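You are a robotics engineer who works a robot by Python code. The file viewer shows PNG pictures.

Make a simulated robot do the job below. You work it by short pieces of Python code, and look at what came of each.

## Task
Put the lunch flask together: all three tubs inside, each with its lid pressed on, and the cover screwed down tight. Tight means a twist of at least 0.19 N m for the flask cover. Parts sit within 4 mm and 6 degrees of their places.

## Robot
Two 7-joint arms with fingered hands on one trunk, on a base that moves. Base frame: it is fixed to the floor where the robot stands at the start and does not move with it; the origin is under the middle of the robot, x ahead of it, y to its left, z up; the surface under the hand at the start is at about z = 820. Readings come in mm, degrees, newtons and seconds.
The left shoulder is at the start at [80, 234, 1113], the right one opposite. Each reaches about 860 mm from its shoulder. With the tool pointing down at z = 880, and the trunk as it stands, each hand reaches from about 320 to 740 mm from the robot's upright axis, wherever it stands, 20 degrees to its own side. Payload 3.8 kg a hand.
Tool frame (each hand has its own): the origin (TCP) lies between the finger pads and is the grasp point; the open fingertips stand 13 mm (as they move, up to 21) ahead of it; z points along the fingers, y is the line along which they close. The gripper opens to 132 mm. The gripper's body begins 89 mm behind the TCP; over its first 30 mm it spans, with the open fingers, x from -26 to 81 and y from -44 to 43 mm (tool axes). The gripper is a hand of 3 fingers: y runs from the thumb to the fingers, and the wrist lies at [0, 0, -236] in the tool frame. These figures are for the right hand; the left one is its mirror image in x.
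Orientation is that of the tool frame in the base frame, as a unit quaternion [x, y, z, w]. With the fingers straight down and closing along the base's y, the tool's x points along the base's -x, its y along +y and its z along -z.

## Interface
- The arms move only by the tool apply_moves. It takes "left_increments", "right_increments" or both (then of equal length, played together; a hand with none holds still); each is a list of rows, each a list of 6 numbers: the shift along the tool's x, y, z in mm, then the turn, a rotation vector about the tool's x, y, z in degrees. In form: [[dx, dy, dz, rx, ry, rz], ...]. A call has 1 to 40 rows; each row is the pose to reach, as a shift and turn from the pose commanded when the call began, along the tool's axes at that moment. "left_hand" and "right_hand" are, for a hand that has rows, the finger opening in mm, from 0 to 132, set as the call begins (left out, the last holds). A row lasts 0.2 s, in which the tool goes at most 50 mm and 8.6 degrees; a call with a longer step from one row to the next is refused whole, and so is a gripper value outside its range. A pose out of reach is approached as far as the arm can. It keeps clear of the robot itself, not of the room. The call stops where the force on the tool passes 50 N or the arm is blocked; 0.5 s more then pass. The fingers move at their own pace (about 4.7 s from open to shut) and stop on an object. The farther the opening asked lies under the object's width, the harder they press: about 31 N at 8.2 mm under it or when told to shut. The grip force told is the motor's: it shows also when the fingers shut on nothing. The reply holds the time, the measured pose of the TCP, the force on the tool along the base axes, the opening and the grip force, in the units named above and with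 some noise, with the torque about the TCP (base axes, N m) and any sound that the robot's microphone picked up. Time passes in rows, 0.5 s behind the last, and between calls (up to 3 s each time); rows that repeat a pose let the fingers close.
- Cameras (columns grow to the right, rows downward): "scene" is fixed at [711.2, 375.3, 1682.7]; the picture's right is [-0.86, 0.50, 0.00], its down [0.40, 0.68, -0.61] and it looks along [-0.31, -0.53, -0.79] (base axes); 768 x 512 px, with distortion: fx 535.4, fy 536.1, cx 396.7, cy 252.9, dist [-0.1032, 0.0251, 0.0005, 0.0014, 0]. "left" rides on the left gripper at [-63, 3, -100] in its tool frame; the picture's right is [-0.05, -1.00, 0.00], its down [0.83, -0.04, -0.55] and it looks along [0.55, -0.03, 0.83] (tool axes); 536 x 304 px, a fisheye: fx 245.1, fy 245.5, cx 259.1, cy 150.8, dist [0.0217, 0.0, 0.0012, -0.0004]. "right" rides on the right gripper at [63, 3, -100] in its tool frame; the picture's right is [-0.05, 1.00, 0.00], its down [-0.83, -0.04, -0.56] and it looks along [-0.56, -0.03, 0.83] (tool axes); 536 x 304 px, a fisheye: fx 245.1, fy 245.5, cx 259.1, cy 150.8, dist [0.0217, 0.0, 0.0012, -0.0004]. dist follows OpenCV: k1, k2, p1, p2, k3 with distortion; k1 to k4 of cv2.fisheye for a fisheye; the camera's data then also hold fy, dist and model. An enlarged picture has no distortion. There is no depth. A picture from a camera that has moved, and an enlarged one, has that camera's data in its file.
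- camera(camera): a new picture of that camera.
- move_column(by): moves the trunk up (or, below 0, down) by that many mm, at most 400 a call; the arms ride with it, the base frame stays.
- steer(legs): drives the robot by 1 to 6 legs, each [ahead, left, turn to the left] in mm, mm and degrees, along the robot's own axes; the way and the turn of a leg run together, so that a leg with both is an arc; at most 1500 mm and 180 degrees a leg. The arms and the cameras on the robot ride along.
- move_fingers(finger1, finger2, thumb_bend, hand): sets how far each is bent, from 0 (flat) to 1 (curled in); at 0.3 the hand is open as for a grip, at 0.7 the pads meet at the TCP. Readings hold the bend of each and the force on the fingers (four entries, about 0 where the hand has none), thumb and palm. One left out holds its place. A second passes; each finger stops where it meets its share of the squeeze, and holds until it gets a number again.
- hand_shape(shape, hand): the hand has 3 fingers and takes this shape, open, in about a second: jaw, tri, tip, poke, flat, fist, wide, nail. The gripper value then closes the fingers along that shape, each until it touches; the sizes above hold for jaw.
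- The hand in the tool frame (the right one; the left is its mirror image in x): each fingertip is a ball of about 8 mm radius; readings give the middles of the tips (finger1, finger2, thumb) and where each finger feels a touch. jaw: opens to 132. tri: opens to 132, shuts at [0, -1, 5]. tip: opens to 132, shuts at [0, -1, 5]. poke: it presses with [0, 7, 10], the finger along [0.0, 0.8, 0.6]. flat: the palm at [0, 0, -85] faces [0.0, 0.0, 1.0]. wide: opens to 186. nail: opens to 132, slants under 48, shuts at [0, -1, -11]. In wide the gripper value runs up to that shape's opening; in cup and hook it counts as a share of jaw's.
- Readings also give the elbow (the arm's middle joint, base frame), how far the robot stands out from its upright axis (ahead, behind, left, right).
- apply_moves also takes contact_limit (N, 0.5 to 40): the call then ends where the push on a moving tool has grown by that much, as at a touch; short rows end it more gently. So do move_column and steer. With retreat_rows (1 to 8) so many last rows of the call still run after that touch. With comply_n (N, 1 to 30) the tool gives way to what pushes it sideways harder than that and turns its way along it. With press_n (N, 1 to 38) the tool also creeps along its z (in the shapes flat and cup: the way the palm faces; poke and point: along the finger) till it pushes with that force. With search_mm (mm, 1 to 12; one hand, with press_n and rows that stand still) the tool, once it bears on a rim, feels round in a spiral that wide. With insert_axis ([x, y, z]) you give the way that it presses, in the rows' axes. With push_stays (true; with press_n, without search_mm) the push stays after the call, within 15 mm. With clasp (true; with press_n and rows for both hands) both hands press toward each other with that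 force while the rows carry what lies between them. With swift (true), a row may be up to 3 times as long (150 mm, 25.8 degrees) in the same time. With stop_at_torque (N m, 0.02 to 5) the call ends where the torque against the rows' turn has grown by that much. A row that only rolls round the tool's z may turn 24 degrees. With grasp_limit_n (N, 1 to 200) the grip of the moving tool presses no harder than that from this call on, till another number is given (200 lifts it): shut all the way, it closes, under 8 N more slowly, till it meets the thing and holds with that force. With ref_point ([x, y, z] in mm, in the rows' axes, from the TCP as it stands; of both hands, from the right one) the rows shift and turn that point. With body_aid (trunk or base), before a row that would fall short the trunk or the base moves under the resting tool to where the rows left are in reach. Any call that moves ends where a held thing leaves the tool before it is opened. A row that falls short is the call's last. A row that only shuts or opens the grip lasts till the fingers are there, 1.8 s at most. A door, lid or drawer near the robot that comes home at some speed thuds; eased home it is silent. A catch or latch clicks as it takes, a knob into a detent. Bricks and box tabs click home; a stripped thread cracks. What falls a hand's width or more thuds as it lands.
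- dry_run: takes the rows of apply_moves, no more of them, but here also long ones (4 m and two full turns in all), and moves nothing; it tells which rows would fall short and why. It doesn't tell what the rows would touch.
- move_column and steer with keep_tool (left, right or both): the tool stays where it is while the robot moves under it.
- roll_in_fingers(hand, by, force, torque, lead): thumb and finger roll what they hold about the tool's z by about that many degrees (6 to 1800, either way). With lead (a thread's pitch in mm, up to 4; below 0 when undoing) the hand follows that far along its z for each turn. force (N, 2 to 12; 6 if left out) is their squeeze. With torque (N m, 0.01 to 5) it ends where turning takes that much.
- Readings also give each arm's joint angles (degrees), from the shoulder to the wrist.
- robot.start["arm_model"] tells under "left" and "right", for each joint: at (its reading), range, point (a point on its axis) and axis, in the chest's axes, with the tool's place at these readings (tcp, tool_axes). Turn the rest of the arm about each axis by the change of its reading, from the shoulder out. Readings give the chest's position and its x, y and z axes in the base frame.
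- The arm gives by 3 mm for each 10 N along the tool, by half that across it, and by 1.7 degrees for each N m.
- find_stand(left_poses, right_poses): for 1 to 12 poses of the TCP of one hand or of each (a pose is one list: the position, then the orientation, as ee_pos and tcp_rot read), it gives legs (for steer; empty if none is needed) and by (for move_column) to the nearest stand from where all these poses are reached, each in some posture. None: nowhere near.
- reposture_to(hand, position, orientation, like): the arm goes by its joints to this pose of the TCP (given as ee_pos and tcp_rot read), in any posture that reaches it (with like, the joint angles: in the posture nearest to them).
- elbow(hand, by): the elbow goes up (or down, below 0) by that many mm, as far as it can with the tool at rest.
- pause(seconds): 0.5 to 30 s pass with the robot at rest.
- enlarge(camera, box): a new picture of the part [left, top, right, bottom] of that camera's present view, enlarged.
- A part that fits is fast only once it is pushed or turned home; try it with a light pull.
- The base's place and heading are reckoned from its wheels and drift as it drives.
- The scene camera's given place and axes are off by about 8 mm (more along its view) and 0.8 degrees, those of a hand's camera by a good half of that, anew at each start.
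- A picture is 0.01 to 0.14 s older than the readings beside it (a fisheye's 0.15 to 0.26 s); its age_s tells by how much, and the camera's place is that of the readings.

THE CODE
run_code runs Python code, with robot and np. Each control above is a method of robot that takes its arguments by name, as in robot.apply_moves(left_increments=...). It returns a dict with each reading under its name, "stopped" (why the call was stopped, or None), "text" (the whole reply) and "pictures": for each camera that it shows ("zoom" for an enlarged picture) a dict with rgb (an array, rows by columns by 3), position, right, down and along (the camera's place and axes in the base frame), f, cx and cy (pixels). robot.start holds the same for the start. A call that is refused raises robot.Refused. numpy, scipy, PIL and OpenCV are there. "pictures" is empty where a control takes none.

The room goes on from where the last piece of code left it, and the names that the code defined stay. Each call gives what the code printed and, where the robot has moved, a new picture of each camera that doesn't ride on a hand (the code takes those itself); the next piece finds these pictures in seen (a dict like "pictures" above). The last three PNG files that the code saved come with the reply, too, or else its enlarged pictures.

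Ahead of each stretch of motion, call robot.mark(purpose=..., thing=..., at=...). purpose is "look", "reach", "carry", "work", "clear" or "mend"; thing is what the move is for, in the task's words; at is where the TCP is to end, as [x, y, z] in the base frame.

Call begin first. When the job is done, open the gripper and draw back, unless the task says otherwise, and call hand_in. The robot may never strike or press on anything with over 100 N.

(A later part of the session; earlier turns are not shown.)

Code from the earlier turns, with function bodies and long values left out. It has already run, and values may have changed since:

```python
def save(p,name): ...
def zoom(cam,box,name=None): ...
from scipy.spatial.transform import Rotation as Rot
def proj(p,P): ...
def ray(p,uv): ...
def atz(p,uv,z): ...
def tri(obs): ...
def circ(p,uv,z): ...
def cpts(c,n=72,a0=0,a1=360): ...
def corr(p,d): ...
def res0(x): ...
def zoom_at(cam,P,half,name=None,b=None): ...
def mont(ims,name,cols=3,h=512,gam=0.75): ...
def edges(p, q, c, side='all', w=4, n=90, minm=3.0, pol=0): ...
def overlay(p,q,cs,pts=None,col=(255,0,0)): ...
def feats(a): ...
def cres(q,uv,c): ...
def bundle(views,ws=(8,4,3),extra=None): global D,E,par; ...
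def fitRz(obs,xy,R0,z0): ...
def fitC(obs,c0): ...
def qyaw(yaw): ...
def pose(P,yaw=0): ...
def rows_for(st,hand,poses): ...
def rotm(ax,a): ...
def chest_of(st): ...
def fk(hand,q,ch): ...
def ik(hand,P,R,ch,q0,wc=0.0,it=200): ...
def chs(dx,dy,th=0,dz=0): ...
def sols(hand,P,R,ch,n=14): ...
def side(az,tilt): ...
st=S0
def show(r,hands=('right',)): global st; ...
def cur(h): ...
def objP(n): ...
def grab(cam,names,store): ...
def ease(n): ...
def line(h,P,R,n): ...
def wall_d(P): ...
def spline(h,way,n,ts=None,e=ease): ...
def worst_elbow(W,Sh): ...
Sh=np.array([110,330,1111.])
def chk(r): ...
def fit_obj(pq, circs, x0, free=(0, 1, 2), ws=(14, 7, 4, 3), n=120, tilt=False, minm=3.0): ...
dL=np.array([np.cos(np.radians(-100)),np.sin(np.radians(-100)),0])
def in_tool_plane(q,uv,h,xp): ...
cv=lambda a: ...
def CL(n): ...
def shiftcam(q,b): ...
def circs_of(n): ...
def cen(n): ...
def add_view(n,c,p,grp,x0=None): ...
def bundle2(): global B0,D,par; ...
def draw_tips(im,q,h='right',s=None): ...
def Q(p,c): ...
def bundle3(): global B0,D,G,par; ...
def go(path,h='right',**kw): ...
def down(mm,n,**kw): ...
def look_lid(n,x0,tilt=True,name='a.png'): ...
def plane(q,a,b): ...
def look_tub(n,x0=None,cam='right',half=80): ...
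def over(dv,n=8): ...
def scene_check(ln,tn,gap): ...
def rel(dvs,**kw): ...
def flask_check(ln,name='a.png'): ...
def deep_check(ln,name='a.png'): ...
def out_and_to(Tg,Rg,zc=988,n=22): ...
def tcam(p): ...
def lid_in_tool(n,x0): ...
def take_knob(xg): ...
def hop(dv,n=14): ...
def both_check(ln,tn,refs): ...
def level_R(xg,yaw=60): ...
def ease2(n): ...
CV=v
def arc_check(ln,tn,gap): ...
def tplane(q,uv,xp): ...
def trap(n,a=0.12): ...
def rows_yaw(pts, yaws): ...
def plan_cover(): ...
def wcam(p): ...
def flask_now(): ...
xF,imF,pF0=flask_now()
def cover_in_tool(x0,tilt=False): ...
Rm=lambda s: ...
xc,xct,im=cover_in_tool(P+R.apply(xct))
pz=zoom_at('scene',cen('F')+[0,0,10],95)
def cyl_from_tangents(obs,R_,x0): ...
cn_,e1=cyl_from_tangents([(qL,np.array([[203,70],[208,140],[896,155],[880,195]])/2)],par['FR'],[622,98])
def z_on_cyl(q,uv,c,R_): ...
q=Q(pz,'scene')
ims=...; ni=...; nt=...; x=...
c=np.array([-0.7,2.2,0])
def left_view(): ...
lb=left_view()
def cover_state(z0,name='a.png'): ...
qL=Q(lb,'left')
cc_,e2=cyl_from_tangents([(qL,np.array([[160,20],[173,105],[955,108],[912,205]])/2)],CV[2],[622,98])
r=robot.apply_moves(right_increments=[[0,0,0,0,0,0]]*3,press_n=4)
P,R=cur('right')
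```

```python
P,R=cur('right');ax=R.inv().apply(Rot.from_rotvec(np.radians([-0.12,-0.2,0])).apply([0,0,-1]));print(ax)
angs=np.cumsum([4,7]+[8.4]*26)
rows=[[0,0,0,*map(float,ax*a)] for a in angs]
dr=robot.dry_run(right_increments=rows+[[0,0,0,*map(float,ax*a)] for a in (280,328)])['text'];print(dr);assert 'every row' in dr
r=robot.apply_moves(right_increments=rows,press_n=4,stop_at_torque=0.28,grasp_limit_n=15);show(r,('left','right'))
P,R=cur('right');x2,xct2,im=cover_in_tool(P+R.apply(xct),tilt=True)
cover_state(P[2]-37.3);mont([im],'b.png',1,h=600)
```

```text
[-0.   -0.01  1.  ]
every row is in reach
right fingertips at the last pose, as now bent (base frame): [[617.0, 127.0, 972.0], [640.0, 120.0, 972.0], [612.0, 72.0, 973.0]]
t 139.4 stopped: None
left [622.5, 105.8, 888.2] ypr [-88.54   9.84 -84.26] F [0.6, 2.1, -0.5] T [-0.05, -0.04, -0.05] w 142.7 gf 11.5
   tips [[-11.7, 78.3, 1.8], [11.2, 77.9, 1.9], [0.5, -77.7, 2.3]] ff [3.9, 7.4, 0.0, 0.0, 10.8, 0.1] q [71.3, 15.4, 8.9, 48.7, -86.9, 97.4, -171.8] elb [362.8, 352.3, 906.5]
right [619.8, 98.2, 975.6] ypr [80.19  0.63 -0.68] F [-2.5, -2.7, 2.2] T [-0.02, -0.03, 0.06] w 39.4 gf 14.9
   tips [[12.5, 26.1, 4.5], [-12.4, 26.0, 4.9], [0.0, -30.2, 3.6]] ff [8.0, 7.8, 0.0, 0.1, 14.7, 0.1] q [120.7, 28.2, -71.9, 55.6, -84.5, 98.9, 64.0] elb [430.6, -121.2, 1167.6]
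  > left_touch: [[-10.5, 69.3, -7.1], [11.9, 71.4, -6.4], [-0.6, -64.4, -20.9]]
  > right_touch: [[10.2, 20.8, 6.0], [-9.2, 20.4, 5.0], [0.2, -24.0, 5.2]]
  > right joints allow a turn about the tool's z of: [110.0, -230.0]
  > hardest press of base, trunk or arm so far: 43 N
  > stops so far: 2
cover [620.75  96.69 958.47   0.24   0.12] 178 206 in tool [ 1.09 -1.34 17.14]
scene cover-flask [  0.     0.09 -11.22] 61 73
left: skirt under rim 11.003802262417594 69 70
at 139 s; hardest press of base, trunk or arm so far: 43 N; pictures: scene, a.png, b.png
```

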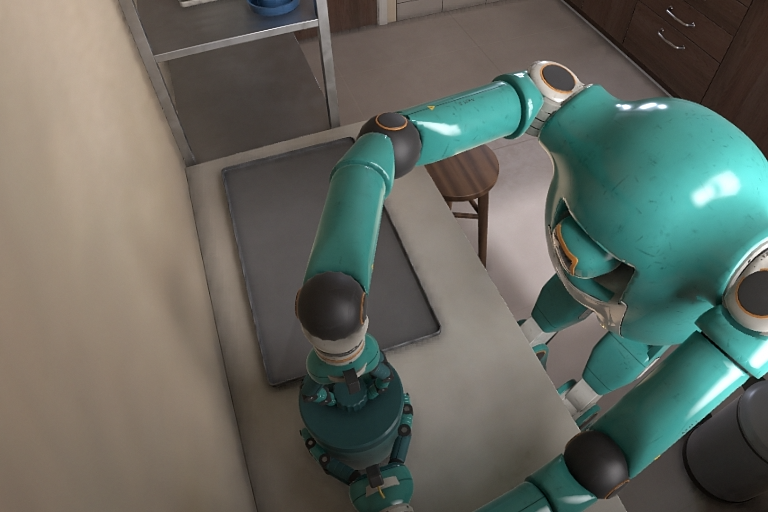

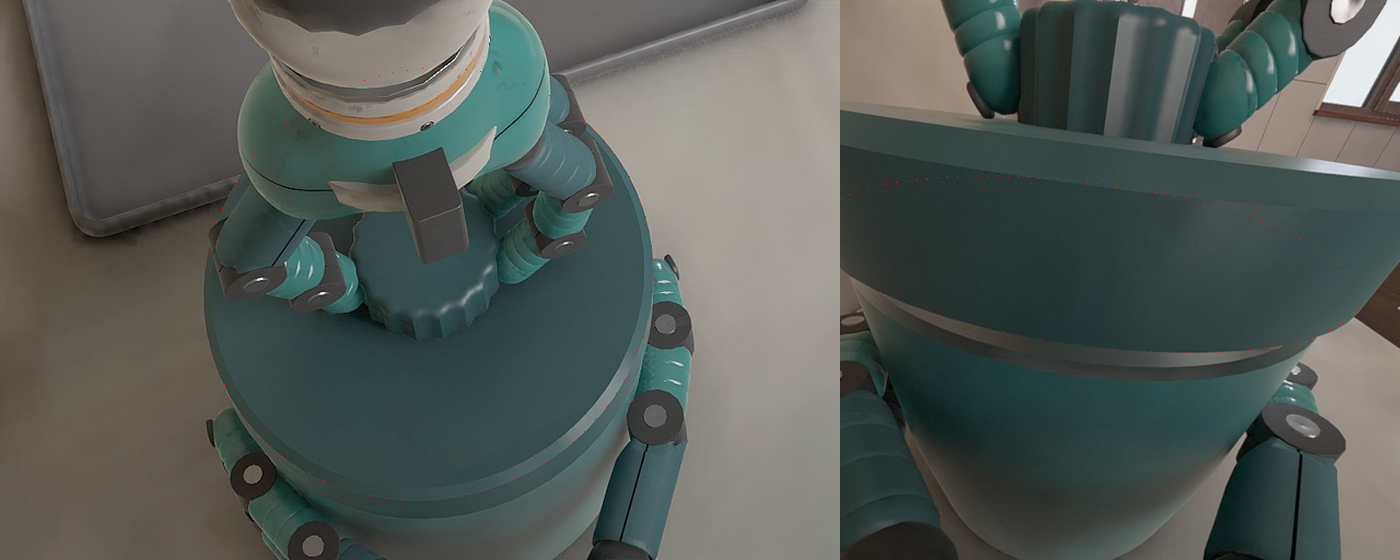

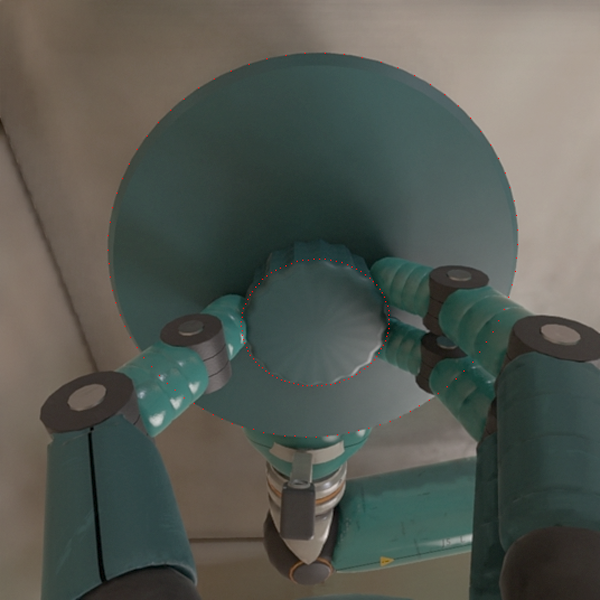

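```python
def screw(steps,shift=(0,0),**kw):
    P,R=cur('right');sh=R.inv().apply([shift[0],shift[1],0])
    rows=[[*map(float,sh*min(1,(i+1)/3)),*map(float,ax*a)] for i,a in enumerate(np.cumsum(steps))]
    dr=robot.dry_run(right_increments=rows)['text'];assert 'every row' in dr,dr
    r=robot.apply_moves(right_increments=rows,**kw);show(r,('left','right'))
    P,R=cur('right');x2,xct2,im=cover_in_tool(P+R.apply(xct),tilt=True)
    cover_state(P[2]-37.3);mont([im],'b.png',1,h=600);return r
r=screw([4]+[7]*14,shift=(-0.5,-0.5),press_n=4,stop_at_torque=0.25)
```

```text
t 142.8 stopped: None
left [622.6, 105.8, 888.2] ypr [-88.54   9.84 -84.26] F [-0.1, 1.5, -0.2] T [-0.06, -0.08, -0.04] w 142.4 gf 12.1
   tips [[-11.7, 78.3, 1.8], [11.2, 77.9, 1.9], [0.5, -77.7, 2.3]] ff [4.2, 7.4, 0.1, 0.1, 11.2, 0.1] q [71.2, 15.4, 8.9, 48.8, -86.9, 97.3, -171.7] elb [362.8, 352.3, 906.5]
right [620.0, 100.8, 973.6] ypr [-21.43   0.25   0.51] F [1.0, -0.7, 2.0] T [0.02, -0.02, 0.02] w 39.0 gf 14.8
   tips [[11.2, 24.6, 5.2], [-12.4, 26.0, 4.9], [0.0, -30.2, 3.6]] ff [8.6, 7.3, 0.0, 0.1, 15.6, 0.0] q [121.3, 29.4, -74.2, 57.2, -82.0, 96.4, 166.1] elb [428.7, -126.3, 1172.7]
  > left_touch: [[-10.9, 70.0, -7.2], [11.4, 70.6, -5.6], [-0.9, -64.9, -21.1]]
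  > right_touch: [[8.3, 21.1, 7.8], [-9.4, 20.9, 5.5], [-0.1, -24.6, 5.0]]
  > right joints allow a turn about the tool's z of: [0.0, -330.0]
  > hardest press of base, trunk or arm so far: 43 N
  > stops so far: 2
cover [618.52  99.87 956.54  -0.07  -0.32] 173 205 in tool [ 0.91 -1.52 17.06]
scene cover-flask [ -0.18  -0.08 -13.22] 73 89
left: skirt under rim 12.723357075568288 59 62
at 143 s; hardest press of base, trunk or arm so far: 43 N; pictures: scene, a.png, b.png
```

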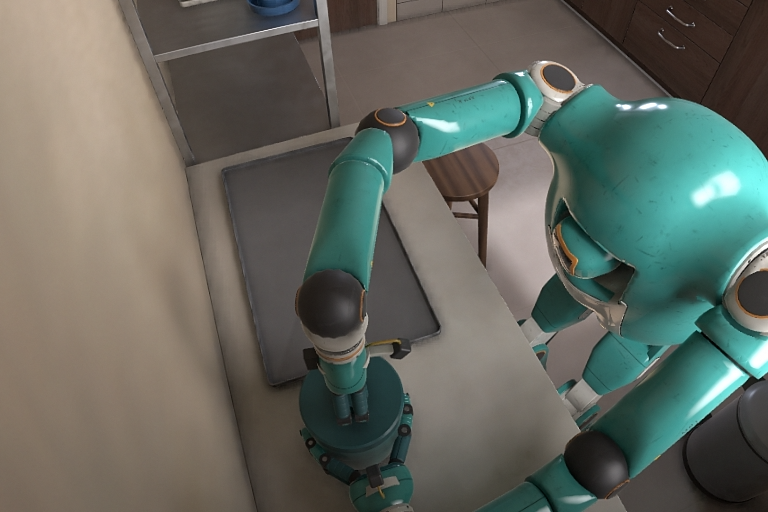

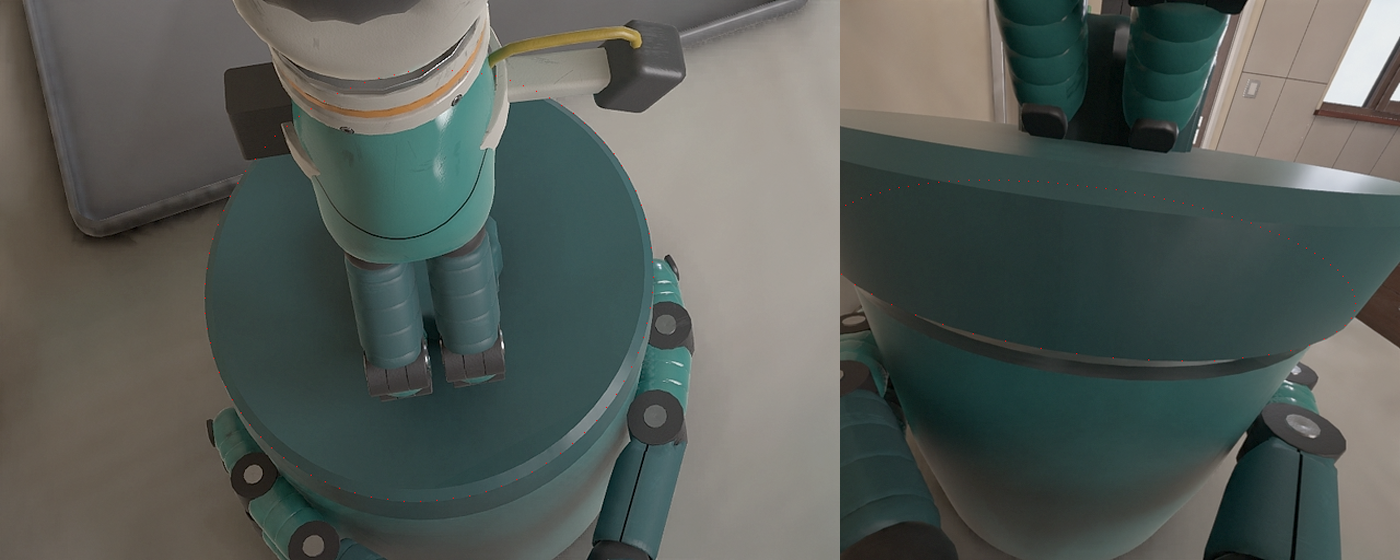

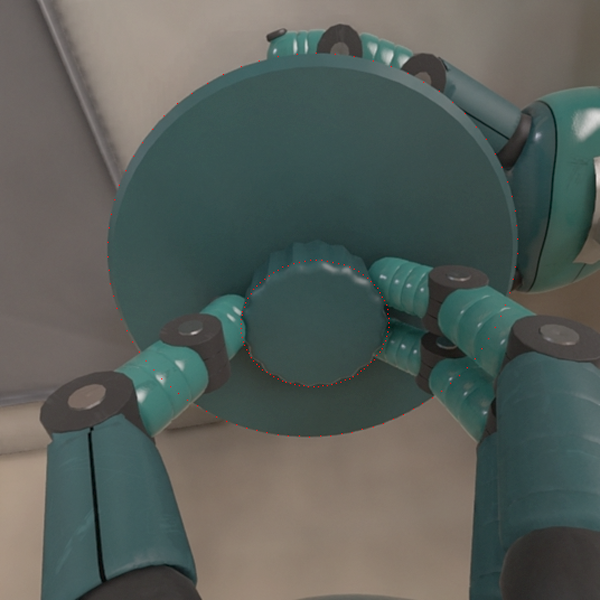

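```python
robot.mark(purpose='work',thing='flask cover',at=[621,99,971])
angs=np.cumsum([8,16]+[22]*10+[12,4])
rows=[[0,0,0,0,0,0],[0,0,-4,0,0,0]]+[[0,0,-4,0,0,-float(a)] for a in angs]
dr=robot.dry_run(right_increments=rows)['text'];print(dr);assert 'every row' in dr
r=robot.apply_moves(right_increments=rows+[rows[-1]],right_hand=62);show(r);chk(r)
P,R=cur('right');x2,xct2,im=cover_in_tool(P+R.apply(xct+[0,0,3]),tilt=True)
cover_state(936.8);mont([im],'b.png',1,h=600)
```

```text
every row is in reach
right fingertips at the last pose, as now bent (base frame): [[648.0, 96.0, 972.0], [636.0, 75.0, 972.0], [595.0, 114.0, 973.0]]
t 147.8 stopped: None
right [620.5, 97.8, 977.5] ypr [-121.33    0.12    0.46] F [-0.2, 0.6, 0.1] T [-0.03, -0.03, 0.05] w 62.0 gf 0.1
   tips [[11.5, 38.6, 5.0], [-11.7, 38.8, 4.7], [0.0, -39.8, 4.0]] ff [0.0, 0.0, 0.0, 0.1, 0.0, 0.1] q [119.2, 28.7, -68.9, 57.3, -86.7, 99.5, -93.6] elb [429.8, -126.0, 1162.6]
  > left_touch: [[-10.3, 69.6, -6.9], [11.3, 71.1, -5.9], [-0.3, -65.4, -21.1]]
  > right joints allow a turn about the tool's z of: [260.0, -70.0]
  > hardest press of base, trunk or arm so far: 43 N
  > stops so far: 2
cover [621.41  99.41 957.26   0.04  -0.15] 170 201 in tool [ 1.74  0.06 20.25]
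scene cover-flask [ -0.09   0.15 -12.72] 55 70
left: skirt under rim 12.480714441696477 60 63
at 148 s; hardest press of base, trunk or arm so far: 43 N; pictures: scene, a.png, b.png
```

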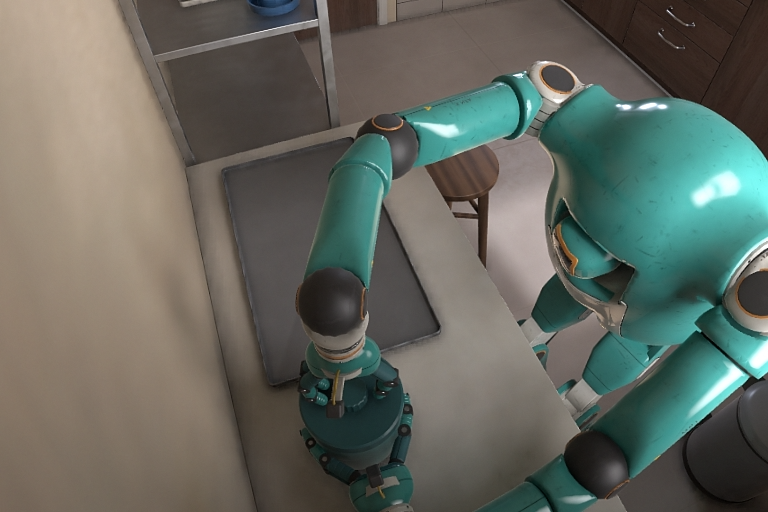

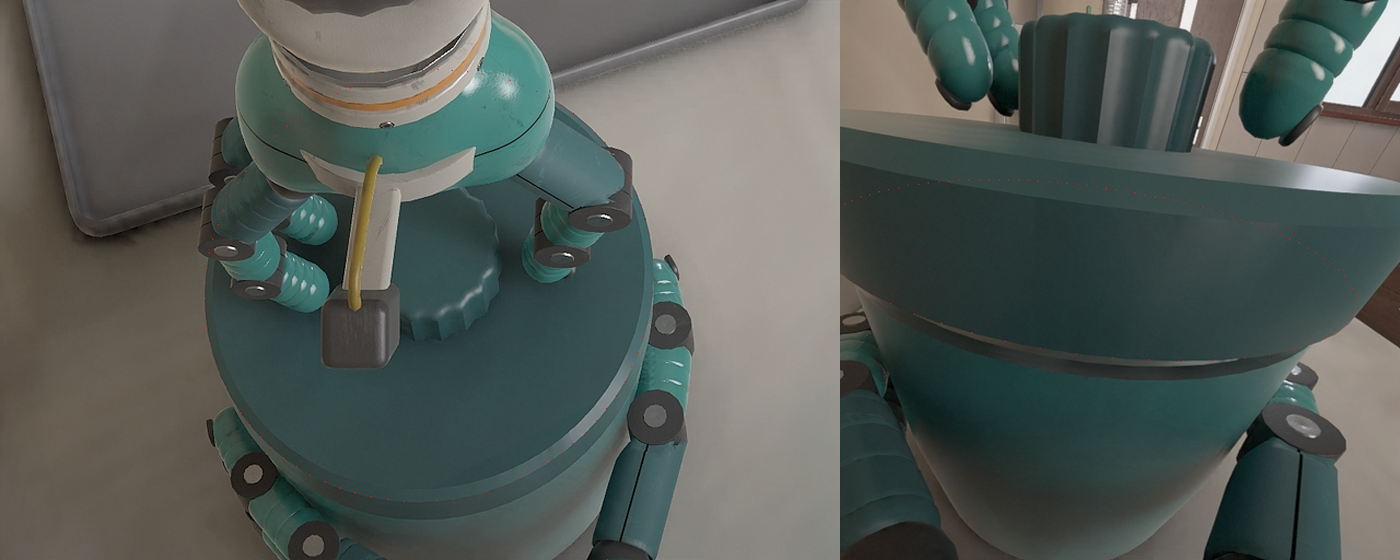

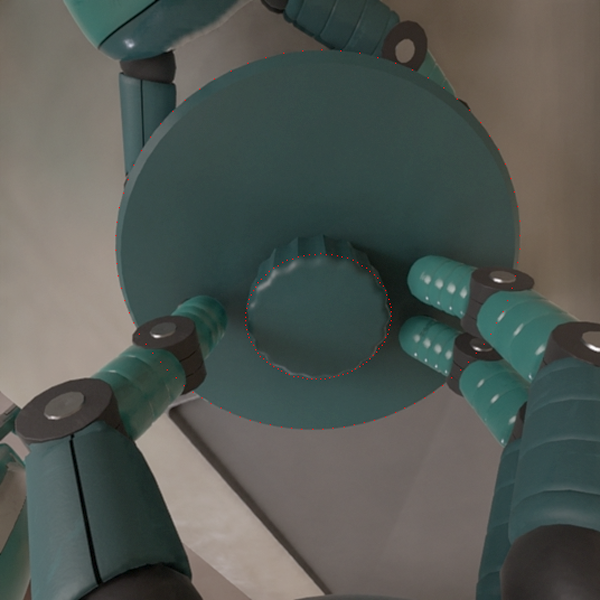

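```python
r=robot.apply_moves(right_increments=[[0.7,1.3,2.8,0,0,0]]*7,right_hand=0,grasp_limit_n=15);show(r);chk(r)
assert r['right_gripper_force']>10 and 35<r['right_gripper_width']<46
P,R=cur('right');x2,xct2,im0=cover_in_tool(P+R.apply(xct),tilt=True)
pk0=zoom('right',[205,80,335,210])
r=screw([3]+[6]*39,press_n=4,stop_at_torque=0.26)
pk1=zoom('right',[205,80,335,210]);mont([pk0,pk1],'b.png',2,h=536)
```

```text
t 149.6 stopped: None
right [621.9, 100.4, 975.1] ypr [-121.33    0.01    0.26] F [-0.2, 0.2, 0.4] T [-0.05, -0.01, -0.01] w 39.7 gf 15.4
   tips [[11.7, 26.0, 5.2], [-12.1, 26.9, 4.5], [-0.1, -30.1, 3.6]] ff [6.2, 6.8, 0.0, 0.0, 12.9, 0.1] q [119.1, 28.4, -69.0, 56.9, -86.9, 99.2, -93.7] elb [432.6, -125.1, 1162.3]
  > left_mean force: [0.35, 0.61, -0.02]
  > left_touch: [[-10.7, 70.0, -7.5], [12.3, 70.3, -6.2], [-1.0, -65.1, -20.7]]
  > right_mean force: [0.04, 0.0, 1.01]
  > right_touch: [[9.8, 20.8, 5.5], [-11.0, 22.2, 6.1], [-1.3, -23.2, 3.5]]
  > right joints allow a turn about the tool's z of: [260.0, -70.0]
  > hardest press of base, trunk or arm so far: 43 N
  > stops so far: 2
cover [621.3  101.53 957.6   -0.35  -0.07] 174 201 in tool [ 0.59 -1.05 17.51]
t 157.2 stopped: stopped in row 35 (right hand): the torque grew by the amount asked; the commanded pose is now the measured one
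left [623.0, 108.3, 888.5] ypr [-88.55   9.95 -84.14] F [2.1, 1.3, 0.6] T [0.0, -0.05, -0.06] w 139.7 gf 11.8
   tips [[-11.8, 78.3, 3.0], [11.9, 79.1, 2.9], [0.8, -78.9, 2.0]] ff [4.0, 8.3, 0.0, 0.1, 10.4, 0.0] q [71.4, 15.6, 8.9, 48.5, -86.9, 97.4, -171.9] elb [365.9, 351.2, 905.2]
right [621.1, 97.2, 972.2] ypr [37.34  1.23  0.43] F [-1.3, -0.6, 0.5] T [-0.04, -0.01, 0.05] w 40.4 gf 15.5
   tips [[11.7, 26.0, 5.2], [-12.1, 26.9, 4.5], [0.2, -28.7, 2.8]] ff [8.3, 7.8, 0.0, 0.0, 14.4, 0.1] q [120.4, 28.8, -72.8, 56.0, -83.0, 97.5, 106.6] elb [428.5, -124.7, 1163.0]
  > left_touch: [[-10.4, 70.3, -9.1], [11.9, 71.5, -6.8], [-1.2, -65.6, -20.5]]
  > right_touch: [[9.3, 20.7, 5.9], [-9.6, 21.9, 4.3], [-1.0, -22.5, 4.4]]
  > right joints allow a turn about the tool's z of: [60.0, -270.0]
  > hardest press of base, trunk or arm so far: 43 N
  > stops so far: 2
  > stopped in row 35 (right hand): the torque grew by the amount asked; the commanded pose is now the measured one
cover [620.66  96.62 955.16   0.4    0.08] 167 198 in tool [ 0.48 -0.52 17.04]
scene cover-flask [  0.56   1.78 -14.62] 78 96
left: skirt under rim 16.712176319772084 44 71
at 157 s; hardest press of base, trunk or arm so far: 43 N; pictures: scene, a.png, b.png
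```

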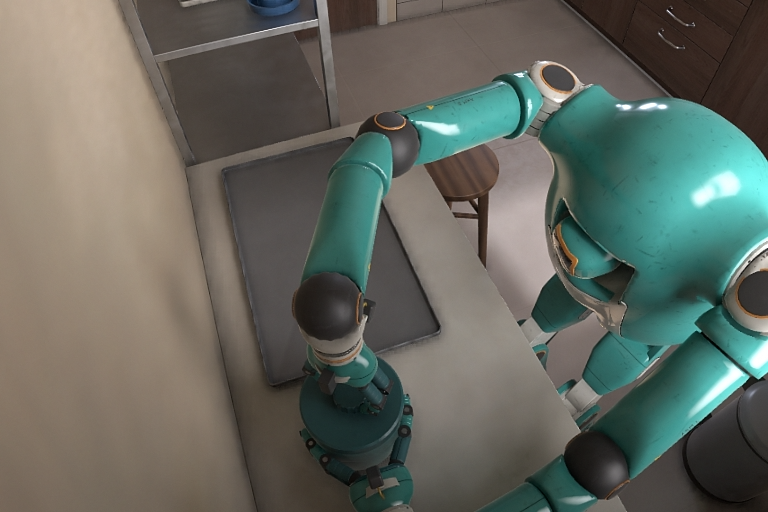

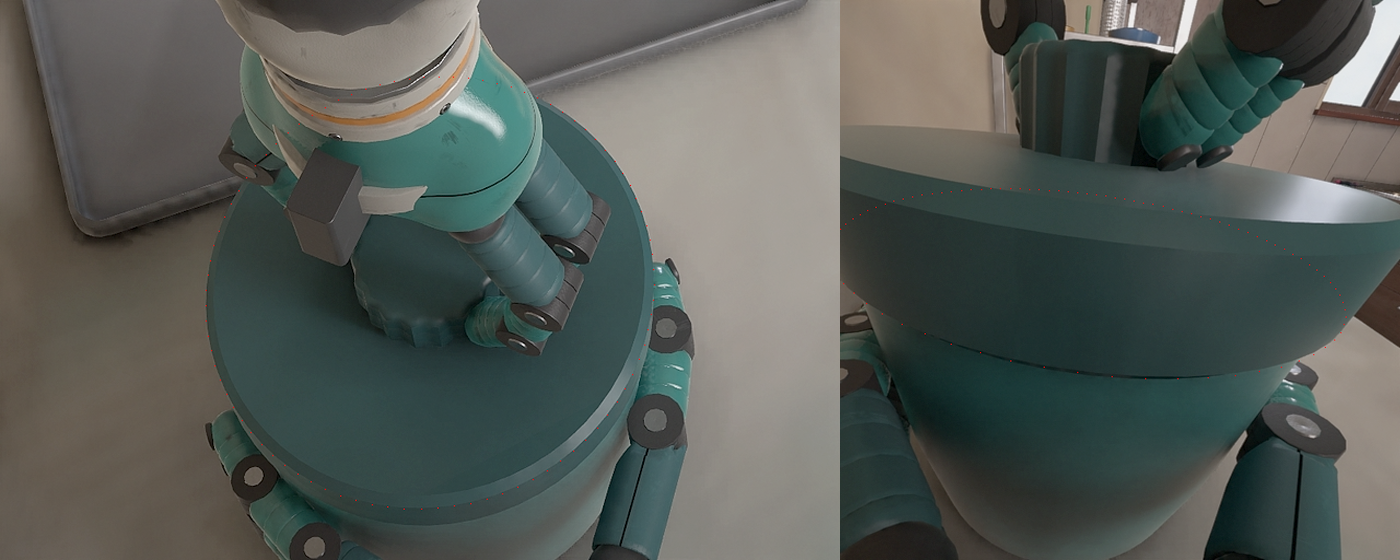

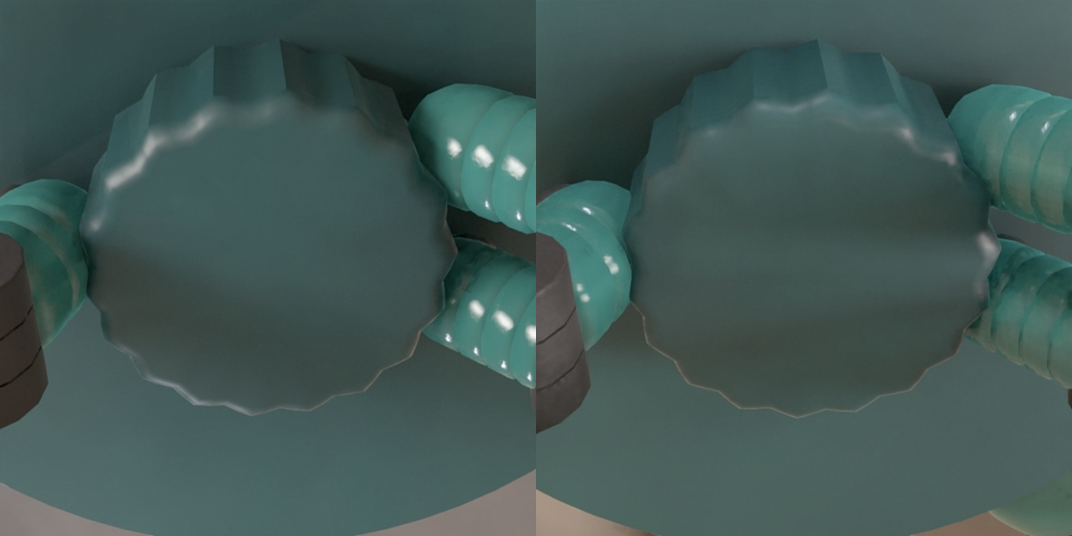

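```python
rows=[[0,0,0,0,0,a] for a in (0.8,1.6,2.4,3.2,3.2,3.2)]
r=robot.apply_moves(right_increments=rows,stop_at_torque=0.36);show(r,('left','right'))
pk2=zoom('right',[205,80,335,210]);cover_state(933.5);mont([pk1,pk2],'b.png',2,h=536)
```

```text
t 159.3 stopped: None
left [622.9, 108.1, 888.5] ypr [-88.5   10.13 -84.2 ] F [1.7, -0.8, 0.1] T [-0.05, -0.09, -0.12] w 140.8 gf 12.3
   tips [[-11.8, 78.3, 3.0], [11.9, 79.1, 2.9], [0.3, -78.2, 2.3]] ff [4.4, 8.1, 0.0, 0.1, 10.3, 0.1] q [71.6, 15.6, 8.9, 48.1, -86.8, 97.6, -172.1] elb [364.5, 351.0, 908.2]
right [620.9, 97.3, 972.2] ypr [34.69  1.22  0.46] F [-1.8, 0.0, 0.8] T [-0.05, -0.09, 0.33] w 40.4 gf 15.5
   tips [[11.7, 26.0, 5.2], [-12.1, 26.9, 4.5], [0.2, -28.7, 2.8]] ff [9.3, 7.0, 0.0, 0.0, 14.1, 0.0] q [120.4, 28.8, -72.9, 55.9, -82.8, 97.6, 109.3] elb [426.6, -122.8, 1165.2]
  > left_mean force: [2.0, 0.57, -0.05]
  > left_touch: [[-10.5, 70.1, -10.1], [12.0, 72.0, -6.4], [-0.9, -66.4, -19.7]]
  > right_mean force: [-1.21, 0.08, -0.09]
  > right_touch: [[9.2, 20.9, 4.8], [-9.1, 21.8, 5.0], [-1.4, -23.2, 5.5]]
  > right joints allow a turn about the tool's z of: [60.0, -280.0]
  > hardest press of base, trunk or arm so far: 43 N
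  > stops so far: 2
scene cover-flask [  0.3    0.98 -16.02] 77 99
left: skirt under rim 15.87042437759851 44 57
at 159 s; hardest press of base, trunk or arm so far: 43 N; pictures: scene, a.png, b.png
```

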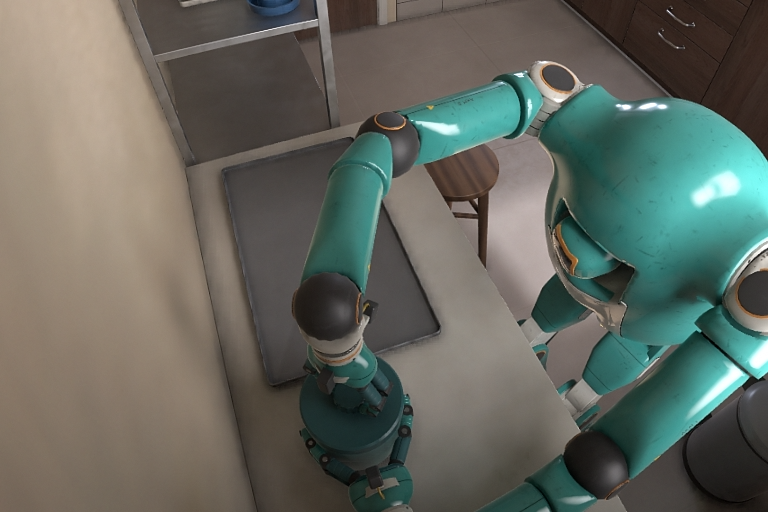

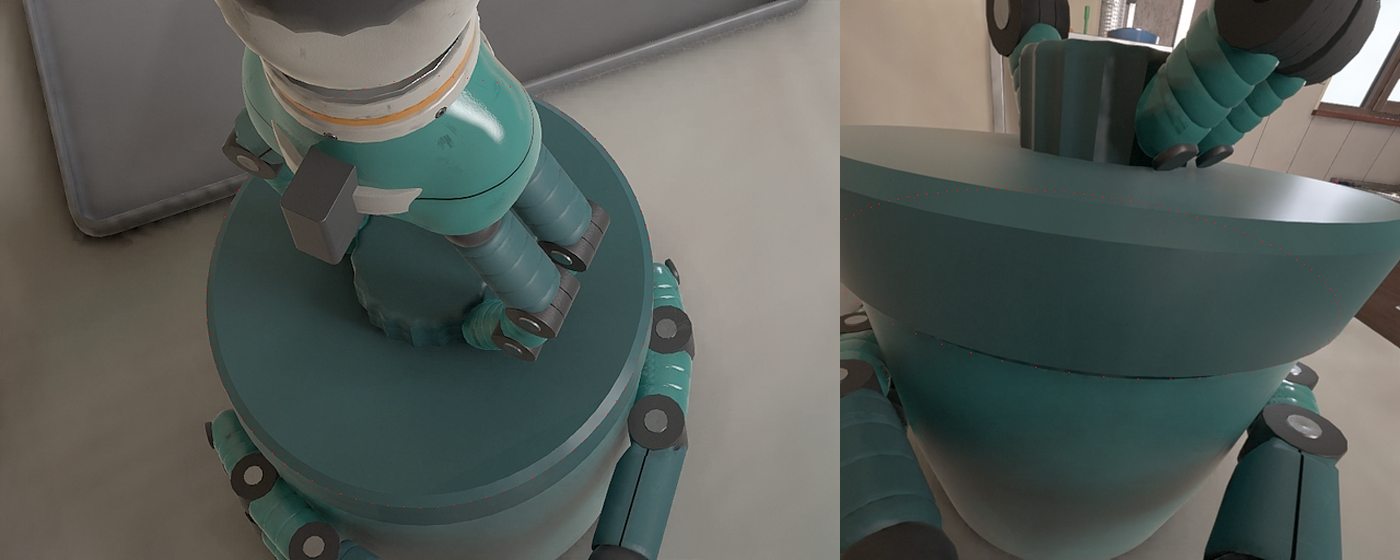

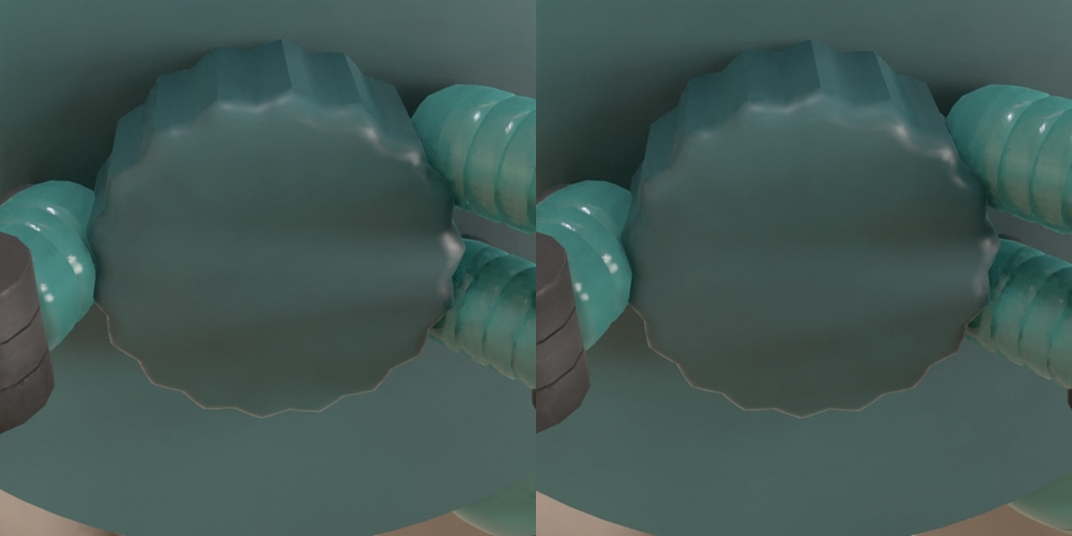

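```python
P,R=cur('right');PL,RL=cur('left')
TR=P+[-70,-150,110];TL=PL-65*dL+[-12,0,30];RL1=Rot.from_euler('z',3,degrees=True)*RL*Rot.from_euler('z',-3,degrees=True)
pr=[(P,R)]*4+spline('right',[(P+[0,0,45],R),(TR,R)],10)
pl=[(PL,RL)]*4+line('left',TL,RL1,10)
W=TL+RL1.apply([0,0,-236]);print('wrist',W,wall_d(W),worst_elbow(W,Sh))
rR,rL=rows_for(st,'right',pr),rows_for(st,'left',pl)
dr=robot.dry_run(right_increments=rR,left_increments=rL)['text'];print(dr)
assert 'every row' in dr and worst_elbow(W,Sh)[0]>45 and wall_d(W)>80
robot.mark(purpose='clear',thing='flask and its cover',at=list(map(float,TR)))
r=robot.apply_moves(right_increments=rR,left_increments=rL,right_hand=72,left_hand=186);show(r,('left','right'));chk(r)
pz=zoom_at('scene',cen('F')-[0,0,20],110);lb=robot.camera(camera='left')['pictures']['left'];hb=robot.camera(camera='right')['pictures']['right']
mont([pz],'a.png',1,h=700);mont([lb,hb],'b.png',1,h=608)
```

```text
wrist [651.55 405.1  941.96] 94.9541880665106 (np.float64(56.288191635446566), np.float64(572.2652516400908))
every row is in reach
left fingertips at the last pose, as now bent (base frame): [[699.0, 159.0, 922.0], [697.0, 161.0, 898.0], [544.0, 178.0, 925.0]]
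right fingertips at the last pose, as now bent (base frame): [[525.0, -37.0, 1076.0], [545.0, -22.0, 1076.0], [566.0, -75.0, 1077.0]]
t 163.6 stopped: None
left [622.1, 173.2, 917.9] ypr [-85.18   6.91 -84.2 ] F [-1.1, 0.0, 0.3] T [0.0, 0.03, 0.01] w 185.0 gf 0.0
   tips [[-12.6, 99.7, -11.4], [12.4, 101.7, -12.9], [0.2, -102.3, -15.8]] ff [0.1, 0.1, 0.0, 0.1, 0.1, 0.0] q [67.7, 21.2, 11.9, 56.6, -83.2, 100.1, -162.4] elb [356.0, 387.5, 902.3]
right [549.6, -53.4, 1080.6] ypr [34.18  1.43  0.76] F [1.0, -1.2, -0.5] T [-0.01, 0.02, 0.0] w 70.4 gf 0.0
   tips [[11.8, 42.8, 4.9], [-11.6, 44.5, 5.3], [-0.1, -44.5, 4.9]] ff [0.0, 0.0, 0.0, 0.1, 0.0, 0.0] q [127.5, 59.8, -74.1, 85.3, -68.8, 103.8, 112.9] elb [376.0, -277.3, 1237.3]
  > left joints allow a turn about the tool's z of: [10.0, -340.0]
  > right joints allow a turn about the tool's z of: [60.0, -280.0]
  > hardest press of base, trunk or arm so far: 43 N
  > stops so far: 2
at 164 s; hardest press of base, trunk or arm so far: 43 N; pictures: scene, a.png, b.png
```

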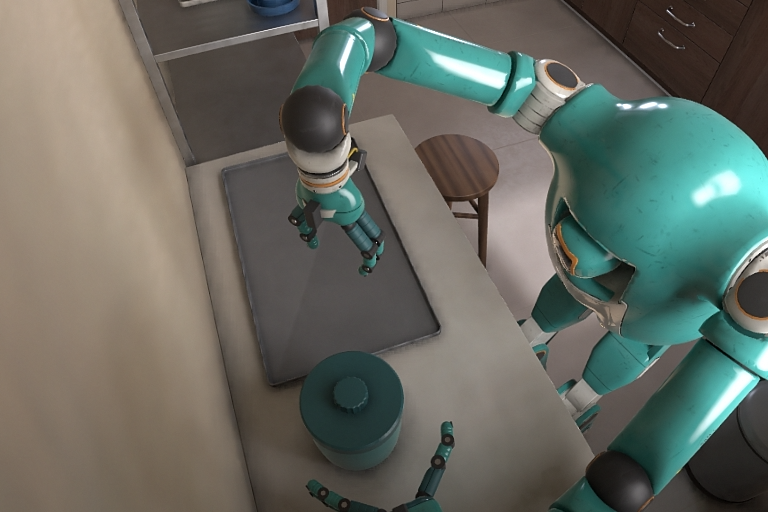

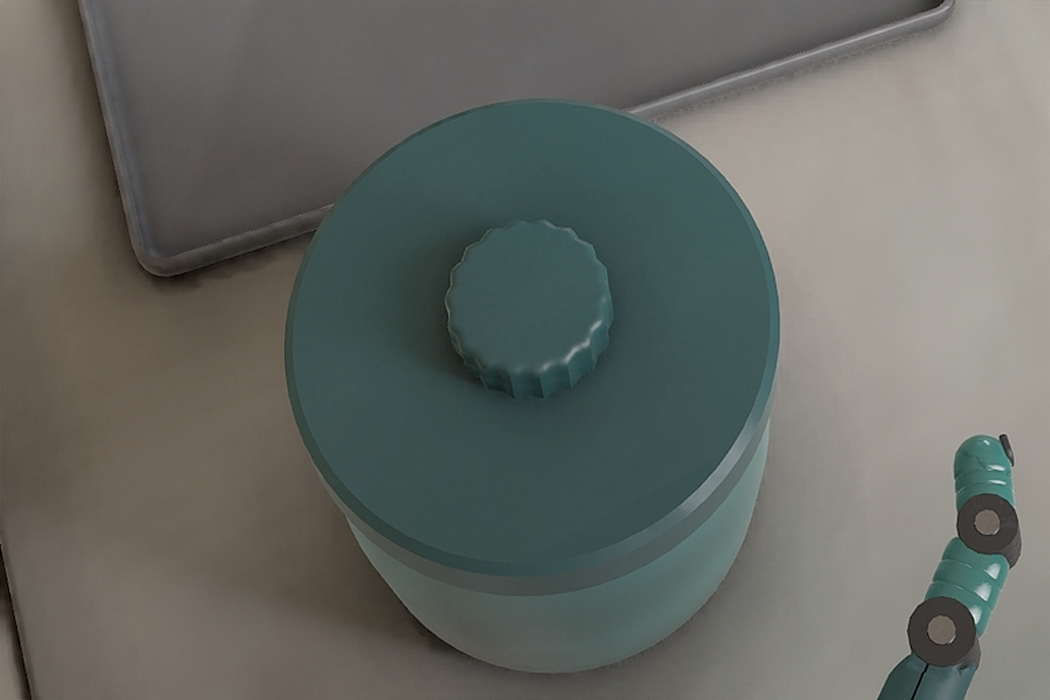

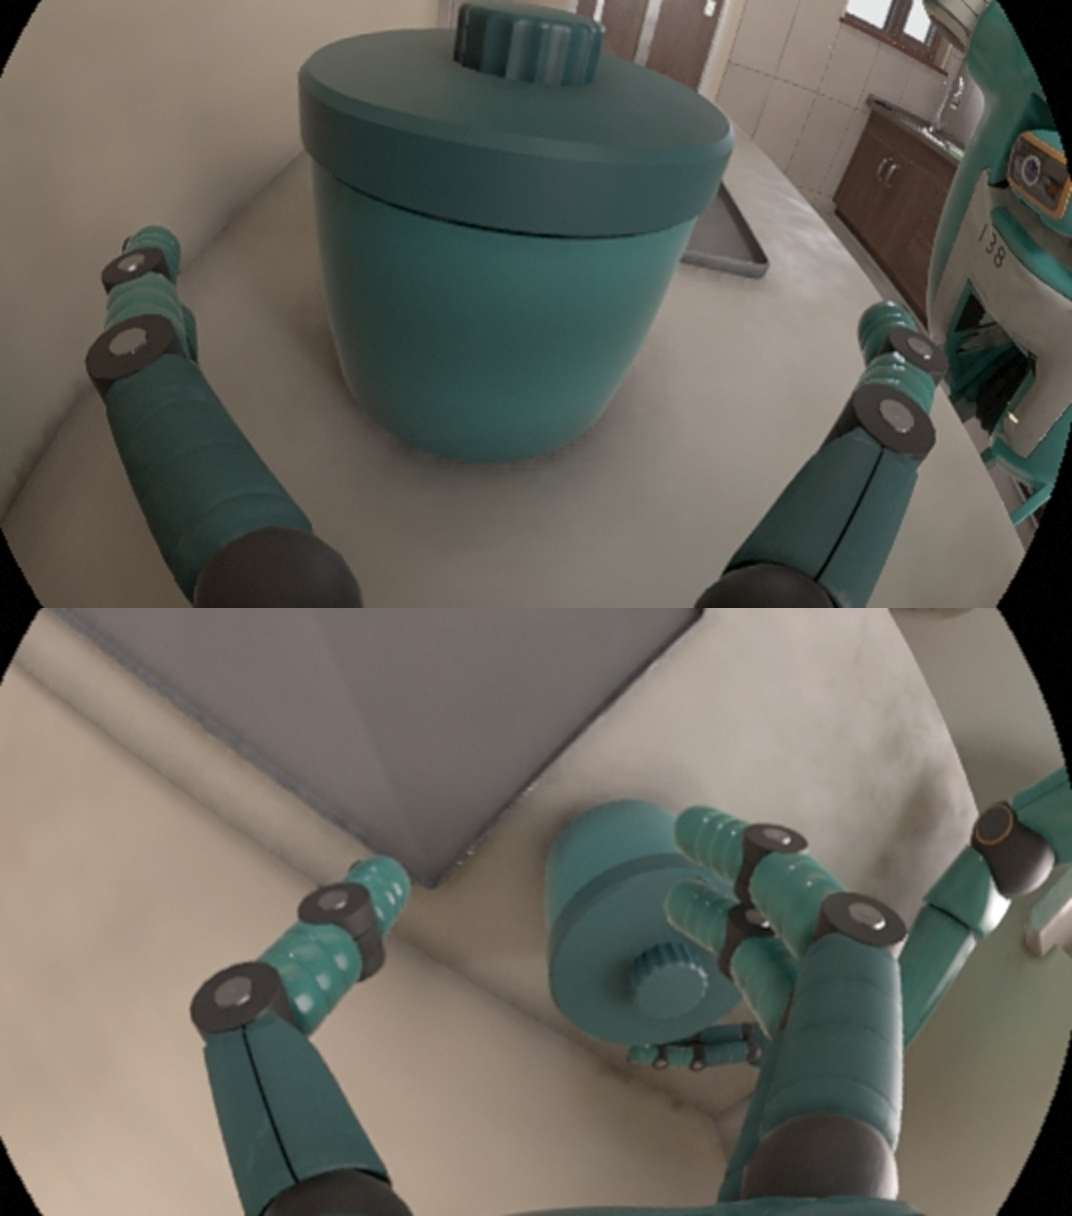

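Request:
hand_in()

```text
Handed in.
```

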